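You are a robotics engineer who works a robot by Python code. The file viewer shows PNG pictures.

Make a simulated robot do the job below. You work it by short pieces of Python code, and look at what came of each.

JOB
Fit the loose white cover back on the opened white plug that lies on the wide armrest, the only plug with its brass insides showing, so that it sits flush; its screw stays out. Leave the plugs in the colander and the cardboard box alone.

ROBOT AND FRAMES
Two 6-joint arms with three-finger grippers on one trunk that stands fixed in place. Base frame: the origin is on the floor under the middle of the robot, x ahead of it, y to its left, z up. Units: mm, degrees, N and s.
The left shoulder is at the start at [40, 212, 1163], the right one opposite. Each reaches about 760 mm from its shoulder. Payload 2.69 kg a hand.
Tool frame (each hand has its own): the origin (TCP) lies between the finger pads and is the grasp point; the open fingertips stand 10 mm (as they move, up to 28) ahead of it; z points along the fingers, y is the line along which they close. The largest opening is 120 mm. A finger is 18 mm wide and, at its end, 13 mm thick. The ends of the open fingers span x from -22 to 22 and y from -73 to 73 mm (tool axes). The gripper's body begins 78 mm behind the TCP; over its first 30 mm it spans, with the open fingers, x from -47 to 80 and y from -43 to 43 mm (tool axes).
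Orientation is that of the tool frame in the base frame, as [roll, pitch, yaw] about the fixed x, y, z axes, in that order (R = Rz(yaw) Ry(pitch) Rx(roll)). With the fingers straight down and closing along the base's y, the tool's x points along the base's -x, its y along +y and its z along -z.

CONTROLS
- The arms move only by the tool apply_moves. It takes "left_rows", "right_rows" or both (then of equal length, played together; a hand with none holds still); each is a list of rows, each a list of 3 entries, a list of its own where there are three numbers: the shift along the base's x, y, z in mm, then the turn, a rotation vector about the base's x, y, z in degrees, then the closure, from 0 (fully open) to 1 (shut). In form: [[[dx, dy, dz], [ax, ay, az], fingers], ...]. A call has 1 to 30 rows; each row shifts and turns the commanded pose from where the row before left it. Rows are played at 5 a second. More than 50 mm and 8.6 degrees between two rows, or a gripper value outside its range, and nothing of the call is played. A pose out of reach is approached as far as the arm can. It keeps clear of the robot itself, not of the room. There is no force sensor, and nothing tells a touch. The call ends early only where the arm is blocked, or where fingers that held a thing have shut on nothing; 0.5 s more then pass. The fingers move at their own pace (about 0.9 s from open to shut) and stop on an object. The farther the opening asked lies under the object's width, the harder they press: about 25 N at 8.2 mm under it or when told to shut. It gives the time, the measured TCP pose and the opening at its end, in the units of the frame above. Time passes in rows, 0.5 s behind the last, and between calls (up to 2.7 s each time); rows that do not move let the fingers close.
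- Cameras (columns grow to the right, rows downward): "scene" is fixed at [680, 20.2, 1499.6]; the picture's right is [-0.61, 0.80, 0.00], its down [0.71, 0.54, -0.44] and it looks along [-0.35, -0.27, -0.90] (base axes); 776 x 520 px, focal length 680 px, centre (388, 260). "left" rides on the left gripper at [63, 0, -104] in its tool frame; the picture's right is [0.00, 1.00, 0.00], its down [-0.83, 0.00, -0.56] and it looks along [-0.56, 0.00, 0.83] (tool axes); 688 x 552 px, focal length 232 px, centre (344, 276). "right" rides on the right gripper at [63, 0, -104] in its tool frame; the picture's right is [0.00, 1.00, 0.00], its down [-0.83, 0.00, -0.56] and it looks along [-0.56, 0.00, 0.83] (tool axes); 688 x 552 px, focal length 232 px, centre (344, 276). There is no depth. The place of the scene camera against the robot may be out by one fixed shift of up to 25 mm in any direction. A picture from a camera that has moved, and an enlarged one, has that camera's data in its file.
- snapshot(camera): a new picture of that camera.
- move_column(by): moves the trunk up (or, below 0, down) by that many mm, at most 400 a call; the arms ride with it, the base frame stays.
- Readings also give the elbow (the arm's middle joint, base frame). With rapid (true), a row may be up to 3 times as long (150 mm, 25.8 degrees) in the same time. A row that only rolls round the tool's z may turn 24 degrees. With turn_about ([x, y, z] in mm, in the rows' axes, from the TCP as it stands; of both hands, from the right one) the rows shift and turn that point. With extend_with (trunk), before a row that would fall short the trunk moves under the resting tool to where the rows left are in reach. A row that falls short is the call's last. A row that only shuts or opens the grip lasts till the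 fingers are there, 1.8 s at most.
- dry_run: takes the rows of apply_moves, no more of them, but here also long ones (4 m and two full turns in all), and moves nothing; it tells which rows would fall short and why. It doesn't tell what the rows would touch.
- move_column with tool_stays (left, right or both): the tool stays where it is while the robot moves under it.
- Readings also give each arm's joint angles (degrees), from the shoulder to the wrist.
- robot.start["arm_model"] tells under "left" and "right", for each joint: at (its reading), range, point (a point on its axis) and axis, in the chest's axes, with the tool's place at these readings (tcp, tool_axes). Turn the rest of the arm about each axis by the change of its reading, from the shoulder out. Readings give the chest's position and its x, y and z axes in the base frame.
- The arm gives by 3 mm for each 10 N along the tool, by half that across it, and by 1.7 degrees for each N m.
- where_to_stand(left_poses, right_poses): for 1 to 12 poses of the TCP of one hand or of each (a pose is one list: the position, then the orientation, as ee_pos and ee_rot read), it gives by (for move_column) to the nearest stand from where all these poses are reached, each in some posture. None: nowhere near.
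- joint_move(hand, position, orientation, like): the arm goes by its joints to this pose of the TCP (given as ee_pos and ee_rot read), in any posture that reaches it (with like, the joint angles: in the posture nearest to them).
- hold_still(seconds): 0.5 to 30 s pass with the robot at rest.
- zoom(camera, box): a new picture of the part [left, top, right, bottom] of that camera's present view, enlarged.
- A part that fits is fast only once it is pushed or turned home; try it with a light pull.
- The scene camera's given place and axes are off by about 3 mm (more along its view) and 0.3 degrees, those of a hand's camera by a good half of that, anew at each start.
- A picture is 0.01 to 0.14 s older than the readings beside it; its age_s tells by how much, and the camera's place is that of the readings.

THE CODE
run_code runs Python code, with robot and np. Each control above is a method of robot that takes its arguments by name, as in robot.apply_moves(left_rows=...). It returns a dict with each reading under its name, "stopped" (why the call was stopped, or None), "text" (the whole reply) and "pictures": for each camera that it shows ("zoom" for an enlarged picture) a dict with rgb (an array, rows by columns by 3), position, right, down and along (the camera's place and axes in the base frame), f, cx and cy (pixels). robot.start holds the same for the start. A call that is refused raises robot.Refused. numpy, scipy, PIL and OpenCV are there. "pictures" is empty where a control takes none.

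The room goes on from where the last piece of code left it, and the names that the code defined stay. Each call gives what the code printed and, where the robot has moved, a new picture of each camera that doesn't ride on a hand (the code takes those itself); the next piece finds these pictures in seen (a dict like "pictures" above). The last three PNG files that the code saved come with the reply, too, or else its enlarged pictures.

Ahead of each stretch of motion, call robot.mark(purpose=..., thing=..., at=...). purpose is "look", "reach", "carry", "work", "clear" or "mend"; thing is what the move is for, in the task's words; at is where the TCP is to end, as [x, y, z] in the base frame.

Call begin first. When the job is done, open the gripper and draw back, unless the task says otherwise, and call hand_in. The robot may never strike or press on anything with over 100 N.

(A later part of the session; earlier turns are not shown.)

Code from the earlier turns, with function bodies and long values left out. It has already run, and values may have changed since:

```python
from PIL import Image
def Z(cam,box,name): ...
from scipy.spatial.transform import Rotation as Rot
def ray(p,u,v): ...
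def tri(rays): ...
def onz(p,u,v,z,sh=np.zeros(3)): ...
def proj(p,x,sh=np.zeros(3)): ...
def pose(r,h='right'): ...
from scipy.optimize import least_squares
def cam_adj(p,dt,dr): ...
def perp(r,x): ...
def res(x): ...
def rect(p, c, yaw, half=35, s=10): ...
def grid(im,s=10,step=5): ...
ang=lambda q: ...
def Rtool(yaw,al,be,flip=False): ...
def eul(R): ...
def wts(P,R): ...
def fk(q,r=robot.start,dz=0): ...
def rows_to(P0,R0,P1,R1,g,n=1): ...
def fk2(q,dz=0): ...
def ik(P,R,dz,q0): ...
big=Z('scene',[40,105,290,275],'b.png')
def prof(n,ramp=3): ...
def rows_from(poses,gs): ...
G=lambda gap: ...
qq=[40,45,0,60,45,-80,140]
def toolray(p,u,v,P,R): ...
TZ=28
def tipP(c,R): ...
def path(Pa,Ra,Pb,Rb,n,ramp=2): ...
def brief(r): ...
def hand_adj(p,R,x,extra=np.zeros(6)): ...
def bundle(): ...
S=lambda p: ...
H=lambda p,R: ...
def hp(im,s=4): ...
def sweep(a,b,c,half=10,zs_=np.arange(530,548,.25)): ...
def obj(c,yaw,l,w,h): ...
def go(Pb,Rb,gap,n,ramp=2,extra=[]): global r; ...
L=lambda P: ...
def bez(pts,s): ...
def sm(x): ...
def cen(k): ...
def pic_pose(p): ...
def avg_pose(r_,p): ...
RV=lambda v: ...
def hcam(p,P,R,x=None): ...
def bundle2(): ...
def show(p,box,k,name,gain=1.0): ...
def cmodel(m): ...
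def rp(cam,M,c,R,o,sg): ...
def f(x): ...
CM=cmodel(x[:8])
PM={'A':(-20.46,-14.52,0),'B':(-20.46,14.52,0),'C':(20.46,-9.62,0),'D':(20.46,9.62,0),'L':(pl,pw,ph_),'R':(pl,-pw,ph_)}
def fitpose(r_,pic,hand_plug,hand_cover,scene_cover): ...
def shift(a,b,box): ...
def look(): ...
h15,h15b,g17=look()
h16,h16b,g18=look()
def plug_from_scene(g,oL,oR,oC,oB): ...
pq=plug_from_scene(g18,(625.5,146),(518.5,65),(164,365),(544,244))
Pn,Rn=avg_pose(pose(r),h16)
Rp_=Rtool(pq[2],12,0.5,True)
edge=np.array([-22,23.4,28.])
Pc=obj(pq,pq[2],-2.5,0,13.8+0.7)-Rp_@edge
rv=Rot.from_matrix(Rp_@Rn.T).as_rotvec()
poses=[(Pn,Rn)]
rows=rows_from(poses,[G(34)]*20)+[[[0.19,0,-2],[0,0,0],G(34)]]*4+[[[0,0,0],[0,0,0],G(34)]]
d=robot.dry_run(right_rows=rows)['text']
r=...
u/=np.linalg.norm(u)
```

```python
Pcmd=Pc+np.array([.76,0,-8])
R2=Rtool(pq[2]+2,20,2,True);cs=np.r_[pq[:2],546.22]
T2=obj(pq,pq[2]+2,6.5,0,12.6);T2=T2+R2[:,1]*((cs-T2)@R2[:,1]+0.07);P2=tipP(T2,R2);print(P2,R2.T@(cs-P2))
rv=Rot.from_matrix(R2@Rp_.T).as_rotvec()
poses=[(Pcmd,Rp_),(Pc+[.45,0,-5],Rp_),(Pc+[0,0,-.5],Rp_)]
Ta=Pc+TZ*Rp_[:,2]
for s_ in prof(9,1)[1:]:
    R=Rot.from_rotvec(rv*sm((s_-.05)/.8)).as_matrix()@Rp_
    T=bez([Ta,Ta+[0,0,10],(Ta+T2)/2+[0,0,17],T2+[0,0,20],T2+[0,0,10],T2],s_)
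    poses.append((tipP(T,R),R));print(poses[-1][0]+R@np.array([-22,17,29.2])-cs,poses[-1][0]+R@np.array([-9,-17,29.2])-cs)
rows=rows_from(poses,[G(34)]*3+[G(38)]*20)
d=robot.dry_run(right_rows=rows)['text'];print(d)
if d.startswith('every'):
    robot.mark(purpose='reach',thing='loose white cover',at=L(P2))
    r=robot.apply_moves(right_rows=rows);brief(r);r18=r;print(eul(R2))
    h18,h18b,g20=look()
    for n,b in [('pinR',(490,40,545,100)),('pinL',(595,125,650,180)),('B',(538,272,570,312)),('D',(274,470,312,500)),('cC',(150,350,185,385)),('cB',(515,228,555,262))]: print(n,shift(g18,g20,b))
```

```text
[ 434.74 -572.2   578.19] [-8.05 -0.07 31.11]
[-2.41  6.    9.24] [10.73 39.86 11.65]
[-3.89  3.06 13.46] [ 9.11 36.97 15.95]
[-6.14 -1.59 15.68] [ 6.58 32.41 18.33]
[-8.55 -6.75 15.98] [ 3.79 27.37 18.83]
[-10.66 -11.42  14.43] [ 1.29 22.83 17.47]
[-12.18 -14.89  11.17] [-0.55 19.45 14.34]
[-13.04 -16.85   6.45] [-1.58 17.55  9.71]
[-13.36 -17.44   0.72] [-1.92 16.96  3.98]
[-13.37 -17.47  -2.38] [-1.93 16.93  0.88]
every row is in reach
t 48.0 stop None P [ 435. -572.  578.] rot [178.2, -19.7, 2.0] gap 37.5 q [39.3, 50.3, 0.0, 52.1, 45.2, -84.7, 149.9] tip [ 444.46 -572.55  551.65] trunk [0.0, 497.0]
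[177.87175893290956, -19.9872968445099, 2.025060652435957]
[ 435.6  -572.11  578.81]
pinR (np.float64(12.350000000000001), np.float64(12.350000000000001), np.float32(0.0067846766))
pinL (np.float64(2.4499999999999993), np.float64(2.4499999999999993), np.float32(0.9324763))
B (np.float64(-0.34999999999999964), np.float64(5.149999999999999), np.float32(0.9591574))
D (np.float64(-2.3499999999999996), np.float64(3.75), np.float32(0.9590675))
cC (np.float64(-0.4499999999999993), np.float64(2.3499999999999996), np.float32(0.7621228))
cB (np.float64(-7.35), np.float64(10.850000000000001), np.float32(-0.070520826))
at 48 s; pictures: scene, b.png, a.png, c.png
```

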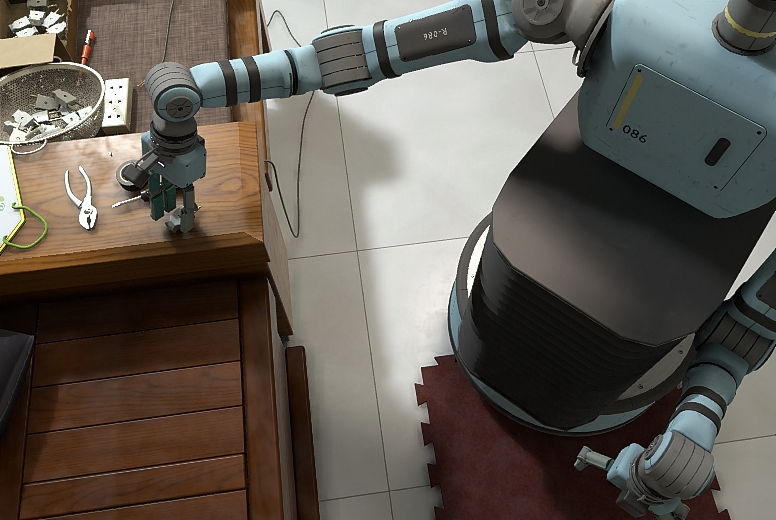

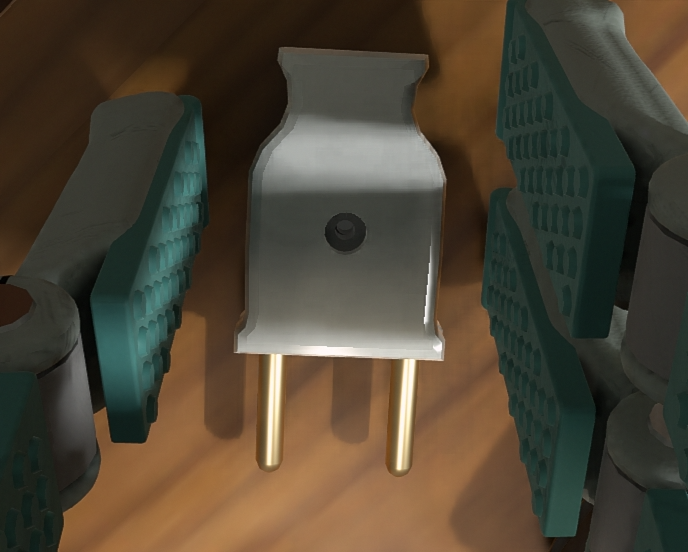

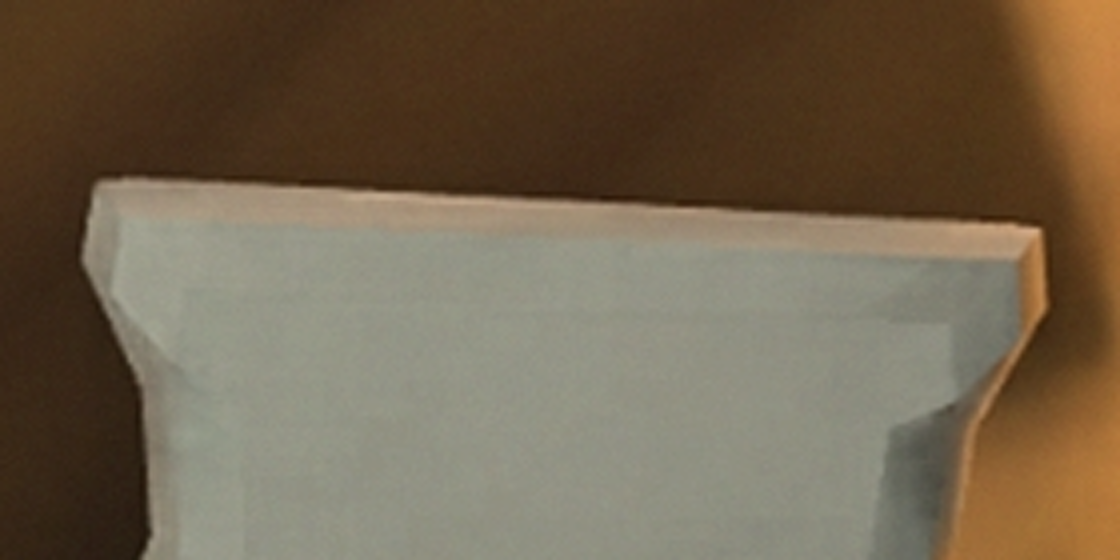

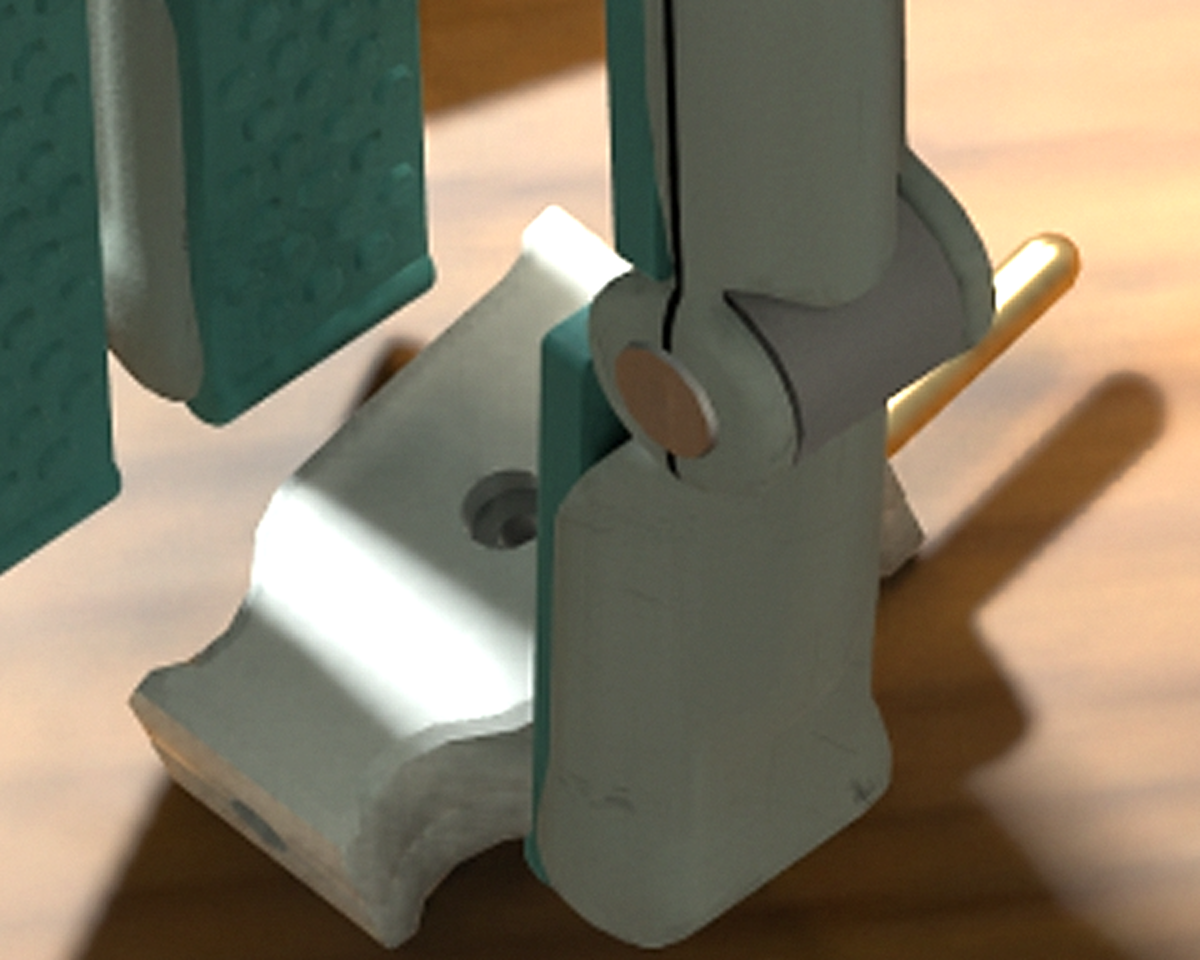

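```python
rows=[[[0,0.3,0],[0,0,0],G(32)],[[0,0,0],[0,0,0],G(28)],[[0,0,0],[0,0,0],G(23.5)],[[0,0,0],[0,0,0],G(23.5)]]+[[[0,0,d],[0,0,0],G(23.5)] for d in (0.8,1.4,0.8)]
robot.mark(purpose='work',thing='loose white cover',at=L(P2+[0,0.3,3]))
r=robot.apply_moves(right_rows=rows);brief(r);r19=r
h19,h19b,g21=look()
for n,b in [('pinL',(605,125,650,170)),('B',(548,272,575,312)),('D',(274,470,312,500)),('cC',(150,350,185,385))]: print(n,shift(g20,g21,b))
```

```text
t 50.4 stop None P [ 435.8 -572.1  580.3] rot [178.3, -19.7, 1.9] gap 27.6 q [39.4, 50.4, 0.0, 52.3, 45.2, -85.0, 150.0] tip [ 445.26 -572.62  553.95] trunk [0.0, 497.0]
[ 435.68 -572.18  580.42]
pinL (np.float64(3.6499999999999986), np.float64(-1.25), np.float32(0.9924756))
B (np.float64(3.4499999999999993), np.float64(-0.75), np.float32(0.9895171))
D (np.float64(3.0500000000000007), np.float64(-1.5500000000000007), np.float32(0.9758495))
cC (np.float64(-6.25), np.float64(-12.35), np.float32(0.89816374))
at 50 s; pictures: scene, b.png, a.png, c.png
```

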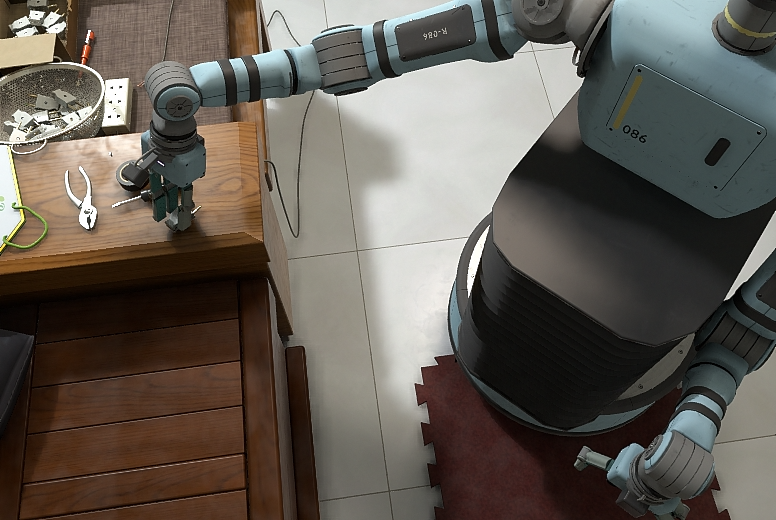

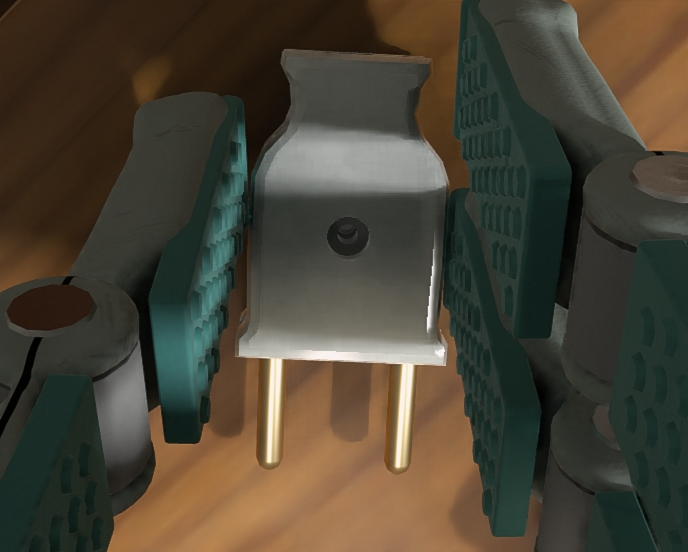

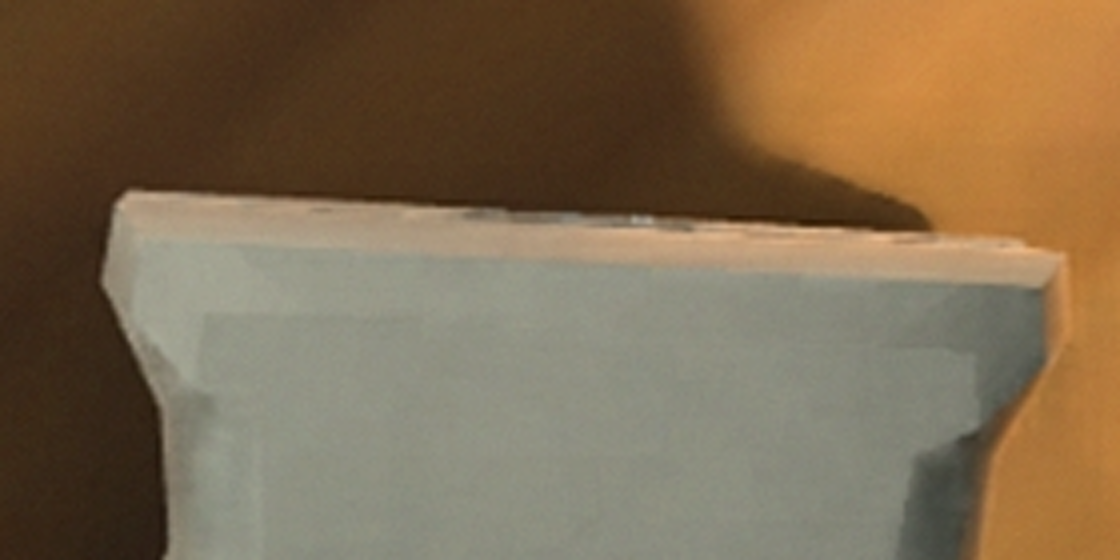

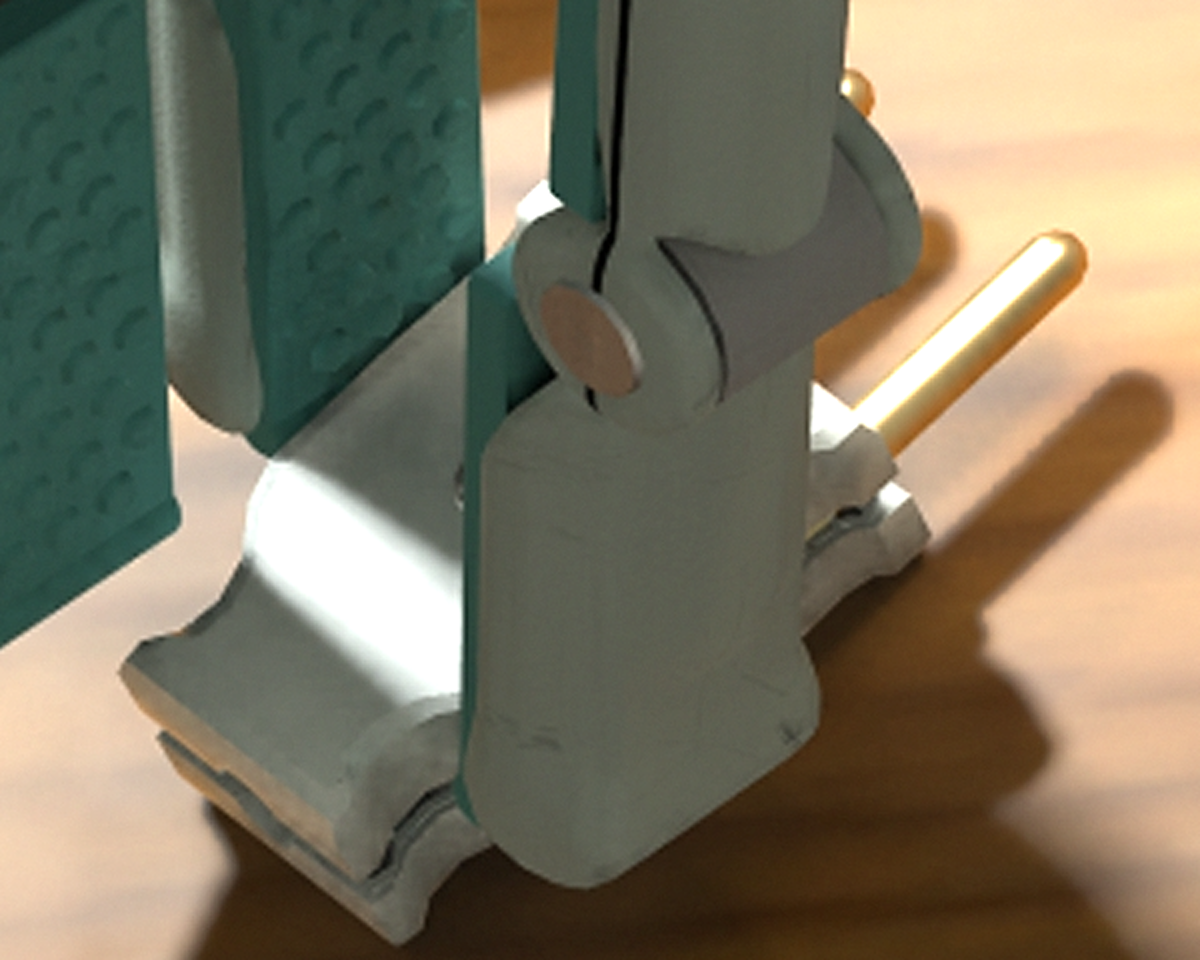

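```python
rows=[[[0.05,0.07,-d],[0,0,0],G(23.5)] for d in (0.9,1.4,0.9)]
robot.mark(purpose='work',thing='loose white cover',at=L(P2+[0,0.5,0]))
r=robot.apply_moves(right_rows=rows);brief(r)
g22=robot.zoom(camera='scene',box=[154,195,210,235])['pictures']['zoom']
rows=[[[0,0,0],[0,0,0],G(29)],[[0,0,0],[0,0,0],G(34)]]+[[[0,0,-d],[0,0,0],G(34)] for d in (1.5,2.0)]
robot.mark(purpose='reach',thing='white plug with its cover',at=L(P2+[0,0.5,-3.7]))
r=robot.apply_moves(right_rows=rows);brief(r);r20=r
h20,h20b,g23=look()
show(g22,(100,20,700,500),2,'a.png',1.6)
```

```text
t 51.3 stop None P [ 436.  -573.3  577.7] rot [178.3, -19.7, 2.0] gap 27.6 q [39.3, 50.3, 0.0, 51.8, 45.2, -84.5, 149.7] tip [ 445.46 -573.8   551.35] trunk [0.0, 497.0]
t 52.5 stop None P [ 436.6 -571.8  575.8] rot [178.3, -19.6, 2.1] gap 33.7 q [39.7, 49.9, 0.0, 50.8, 44.8, -84.2, 148.9] tip [ 446.01 -572.29  549.43] trunk [0.0, 497.0]
[ 436.38 -573.32  574.28]
at 53 s; pictures: scene, b.png, c.png, a.png
```

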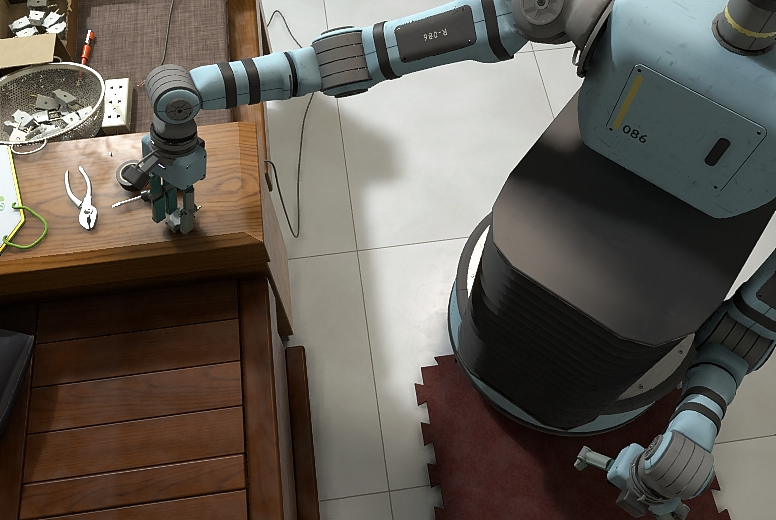

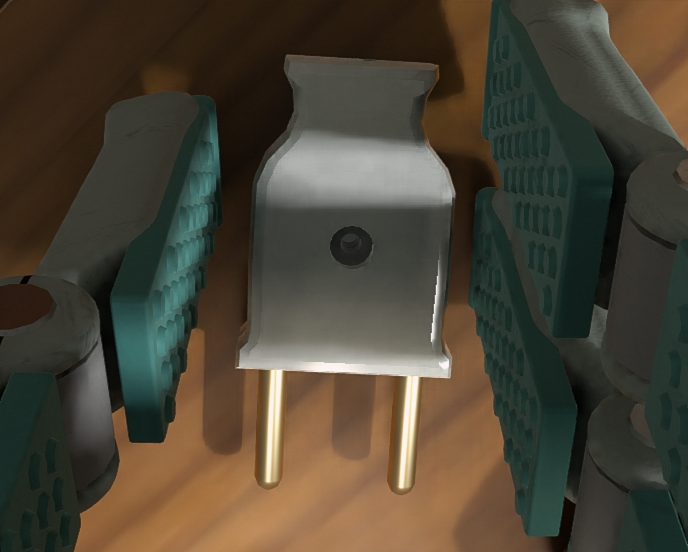

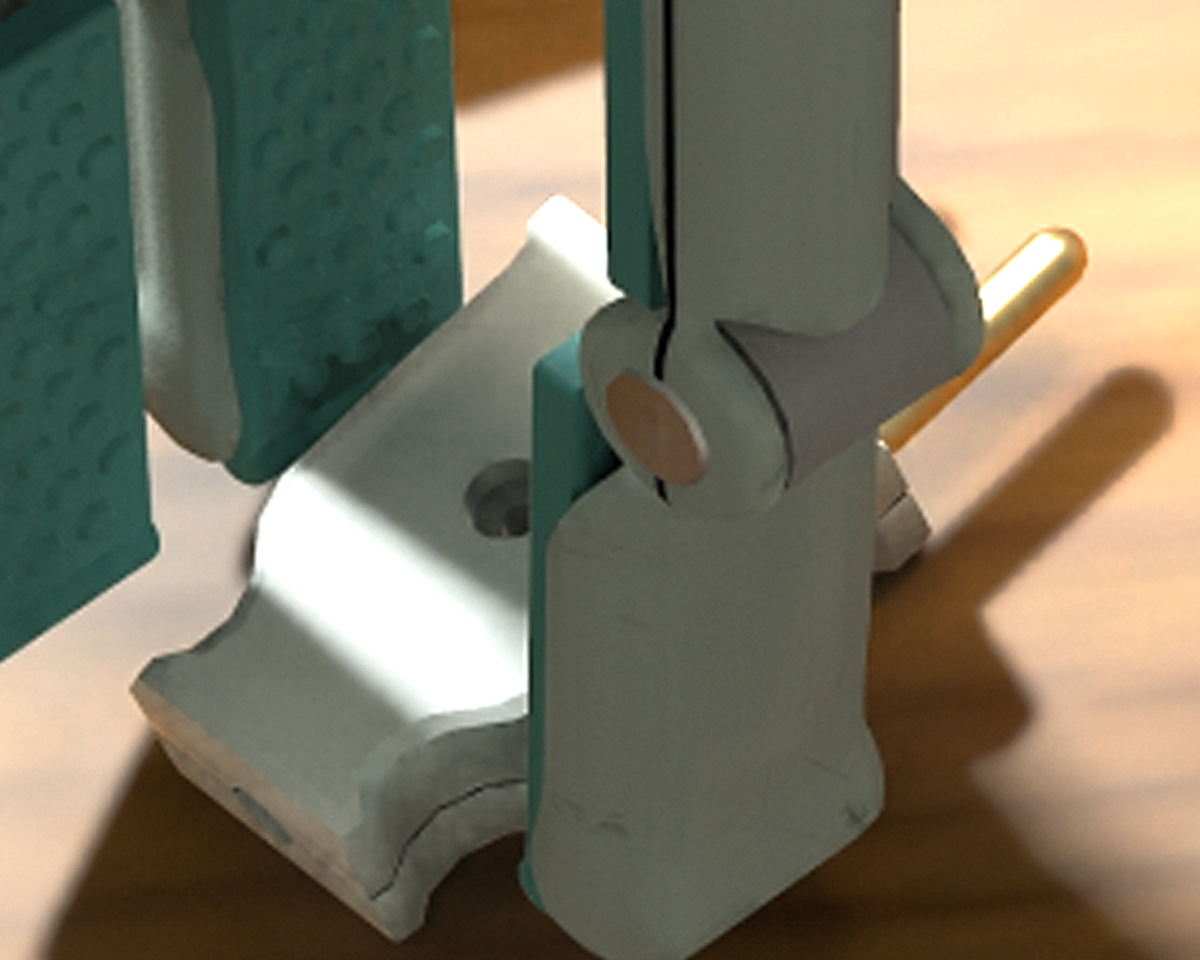

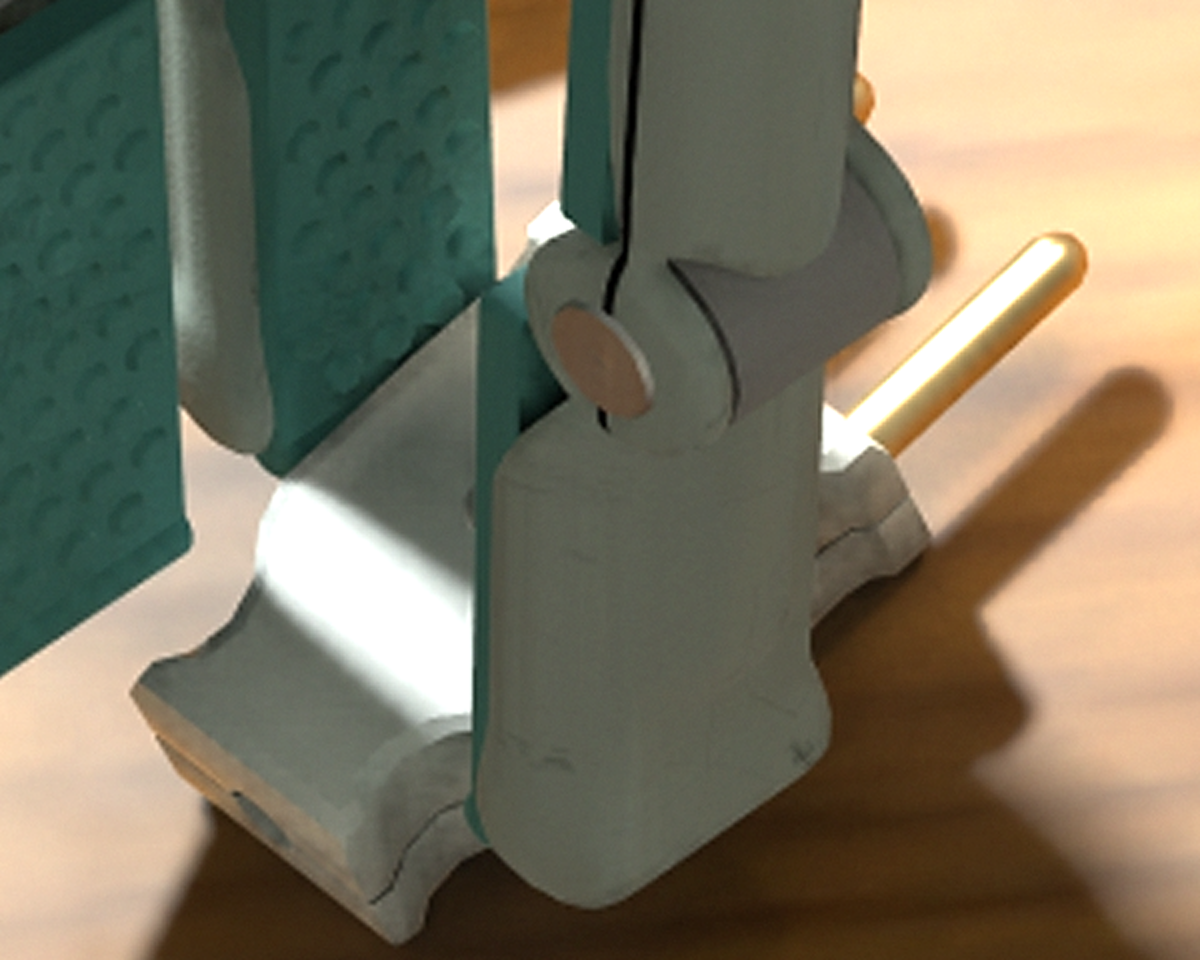

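```python
rows=[[[0,-0.3,0],[0,0,0],G(30)],[[0,0,0],[0,0,0],G(27)],[[0,0,0],[0,0,0],G(23)]]
ss=prof(7,2);dz=[0.6,0.4,0,0,0,-0.4,-0.6]
rows2=[[[float(u[0]*29*(b-a)),float(u[1]*29*(b-a)),z],[0,0,0],G(23)] for a,b,z in zip(ss[:-1],ss[1:],dz)]
d=robot.dry_run(right_rows=rows+rows2)['text'];print(d)
if d.startswith('every'):
    robot.mark(purpose='carry',thing='white plug with its cover',at=L(P2+[u[0]*29,u[1]*29,-3.7]))
    r=robot.apply_moves(right_rows=rows+rows2);brief(r);r21=r
    h21=robot.zoom(camera='right',box=[284,210,404,326])['pictures']['zoom'];show(h21,(0,0,688,552),1,'b.png');print(pic_pose(h21)[0])
    g24=robot.zoom(camera='scene',box=[136,199,192,239])['pictures']['zoom'];show(g24,(100,20,700,520),2,'c.png',1.6)
```

```text
every row is in reach
t 55.9 stop None P [ 460.1 -589.9  574.7] rot [177.8, -20.2, 2.0] gap 27.5 q [55.9, 45.9, 0.0, 27.9, 34.6, -77.0, 137.8] tip [ 469.79 -590.64  548.44] trunk [0.0, 497.0]
[ 457.83 -589.43  575.11]
at 56 s; pictures: scene, b.png, c.png
```

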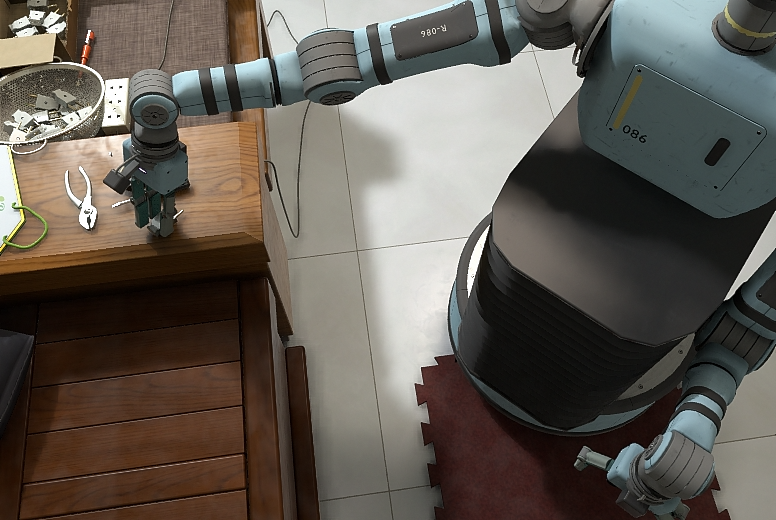

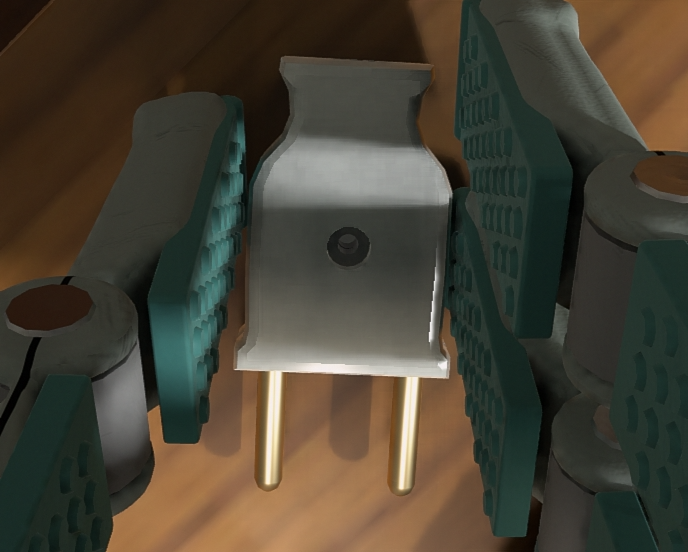

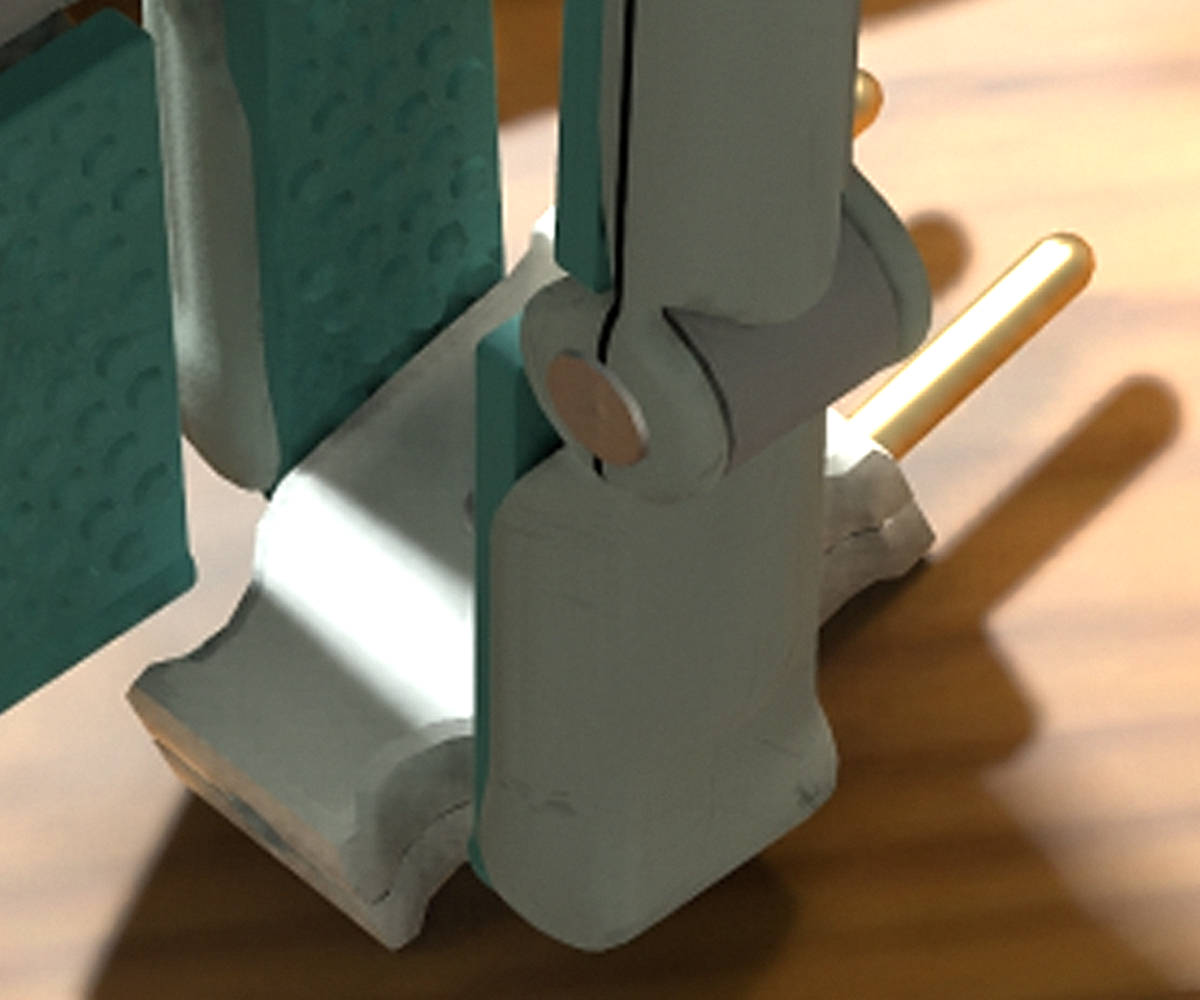

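```python
Pn,Rn=avg_pose(pose(r),h21)
Pe=np.array([405,-545,680.]);Re=Rtool(8,20,4,True);print(ik(Pe,Re,-289,qq))
rv=Rot.from_matrix(Re@Rn.T).as_rotvec()
poses=[(Pn,Rn),(Pn,Rn),(Pn+[0,0,.3],Rn)];gs=[G(29),G(38)]
for s_ in prof(11,3)[1:]:
    poses.append((bez([Pn,Pn+[-3,0,25],Pn+[-10,3,70],Pe],s_),Rot.from_rotvec(rv*sm((s_-.2)/.8)).as_matrix()@Rn));gs.append(G(40+80*sm((s_-.25)/.7)))
rows=rows_from(poses,gs)
d=robot.dry_run(right_rows=rows)['text'];print(d)
if d.startswith('every'):
    robot.mark(purpose='clear',thing='white plug with its cover',at=L(Pe))
    r=robot.apply_moves(right_rows=rows);brief(r);r22=r
    g25=robot.zoom(camera='scene',box=[136,199,192,239])['pictures']['zoom'];show(g25,(100,20,700,520),2,'c.png',1.15)
    s=robot.snapshot(camera='right')['pictures']['right'];uv=proj(s,[458,-590,546]);print(uv)
    hz=Z('right',[int(uv[0]-45),int(uv[1]-36),int(uv[0]+45),int(uv[1]+36)],'b.png')
    big2=robot.zoom(camera='scene',box=[40,105,290,275])['pictures']['zoom']
    Image.fromarray(np.vstack([big['rgb'],big2['rgb']])).save('a.png')
```

```text
(array([ 35.3 ,  61.22,   0.  ,  76.89,  57.57, -99.59, 159.33]), 0.0)
every row is in reach
t 59.6 stop None P [ 405.2 -546.8  678.6] rot [176.3, -19.7, 9.2] gap 119.0 q [36.2, 60.9, 0.0, 75.7, 57.2, -100.1, 158.5] tip [ 414.79 -547.08  652.29] trunk [0.0, 497.0]
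[385.41 197.02]
b.png (552, 688, 3) {'position': array([ 428.7, -534.5,  798.8]), 'right': array([ 0.14, -0.99,  0.06]), 'down': array([-0.96, -0.12,  0.24]), 'along': array([-0.23, -0.09, -0.97]), 'f': 1772.7, 'cx': 30.6, 'cy': 879.9, 'age_s': 0.016}
at 60 s; pictures: scene, c.png, b.png, a.png
```

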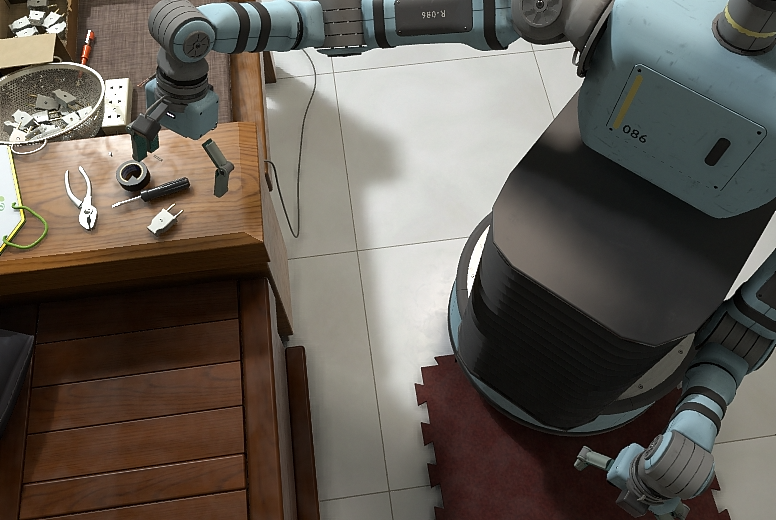

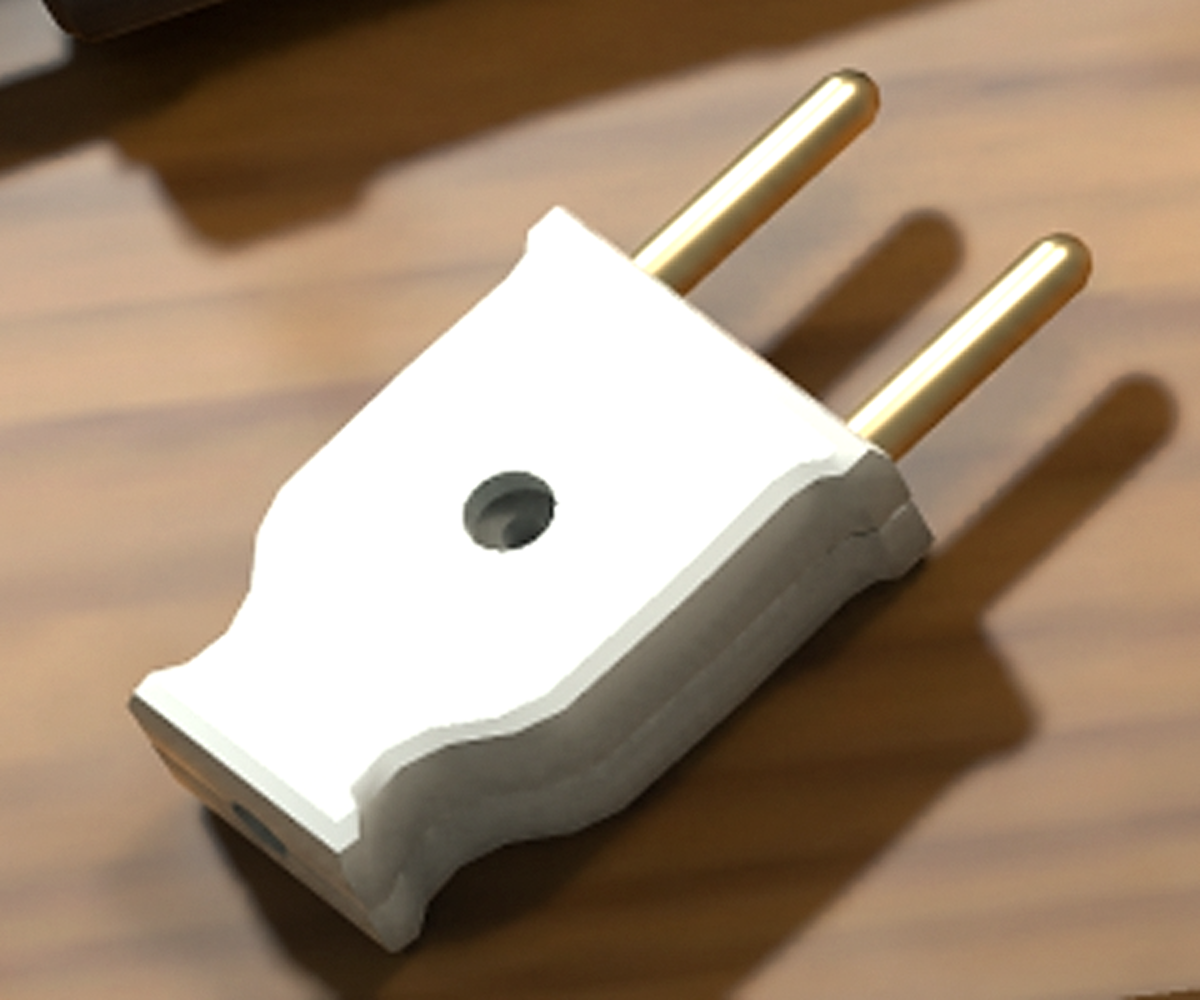

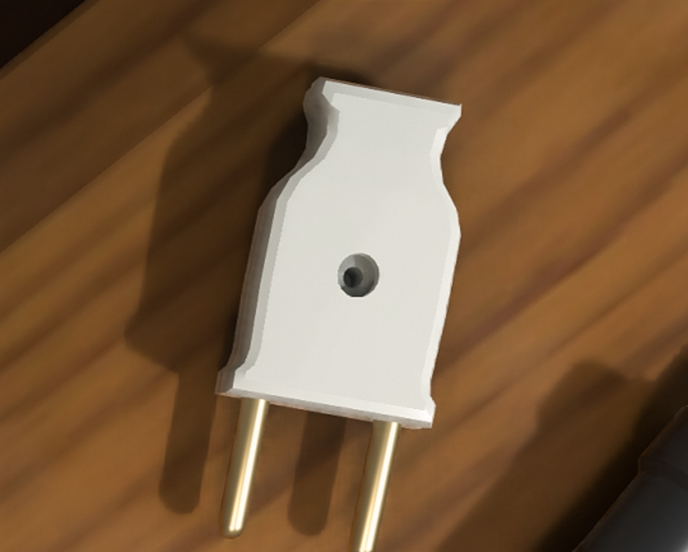

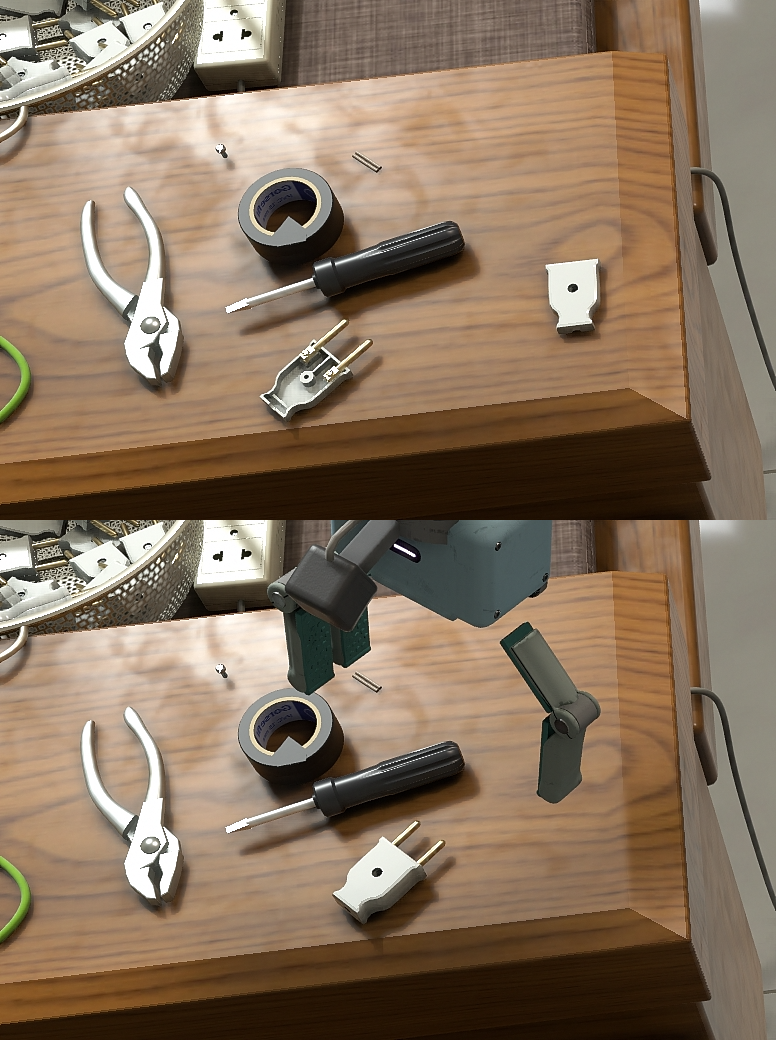

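```python
pe=plug_from_scene(g25,(631.5,150.5),(525.5,69),(164,370),(544,247))
print('moved',np.linalg.norm(pe[:2]-[492.24,-614.01]),'turned',pe[2]+3.06)
```

```text
[ 460.95 -590.32   -0.84] [ 0.1   1.31 -0.75  1.24  2.93 -1.34 -2.31 -1.07]
moved 39.24780810049567 turned 2.2160720266634897
at 60 s; pictures: none, as the robot has not moved
```

Request:
hand_in()

```text
Handed in.
```

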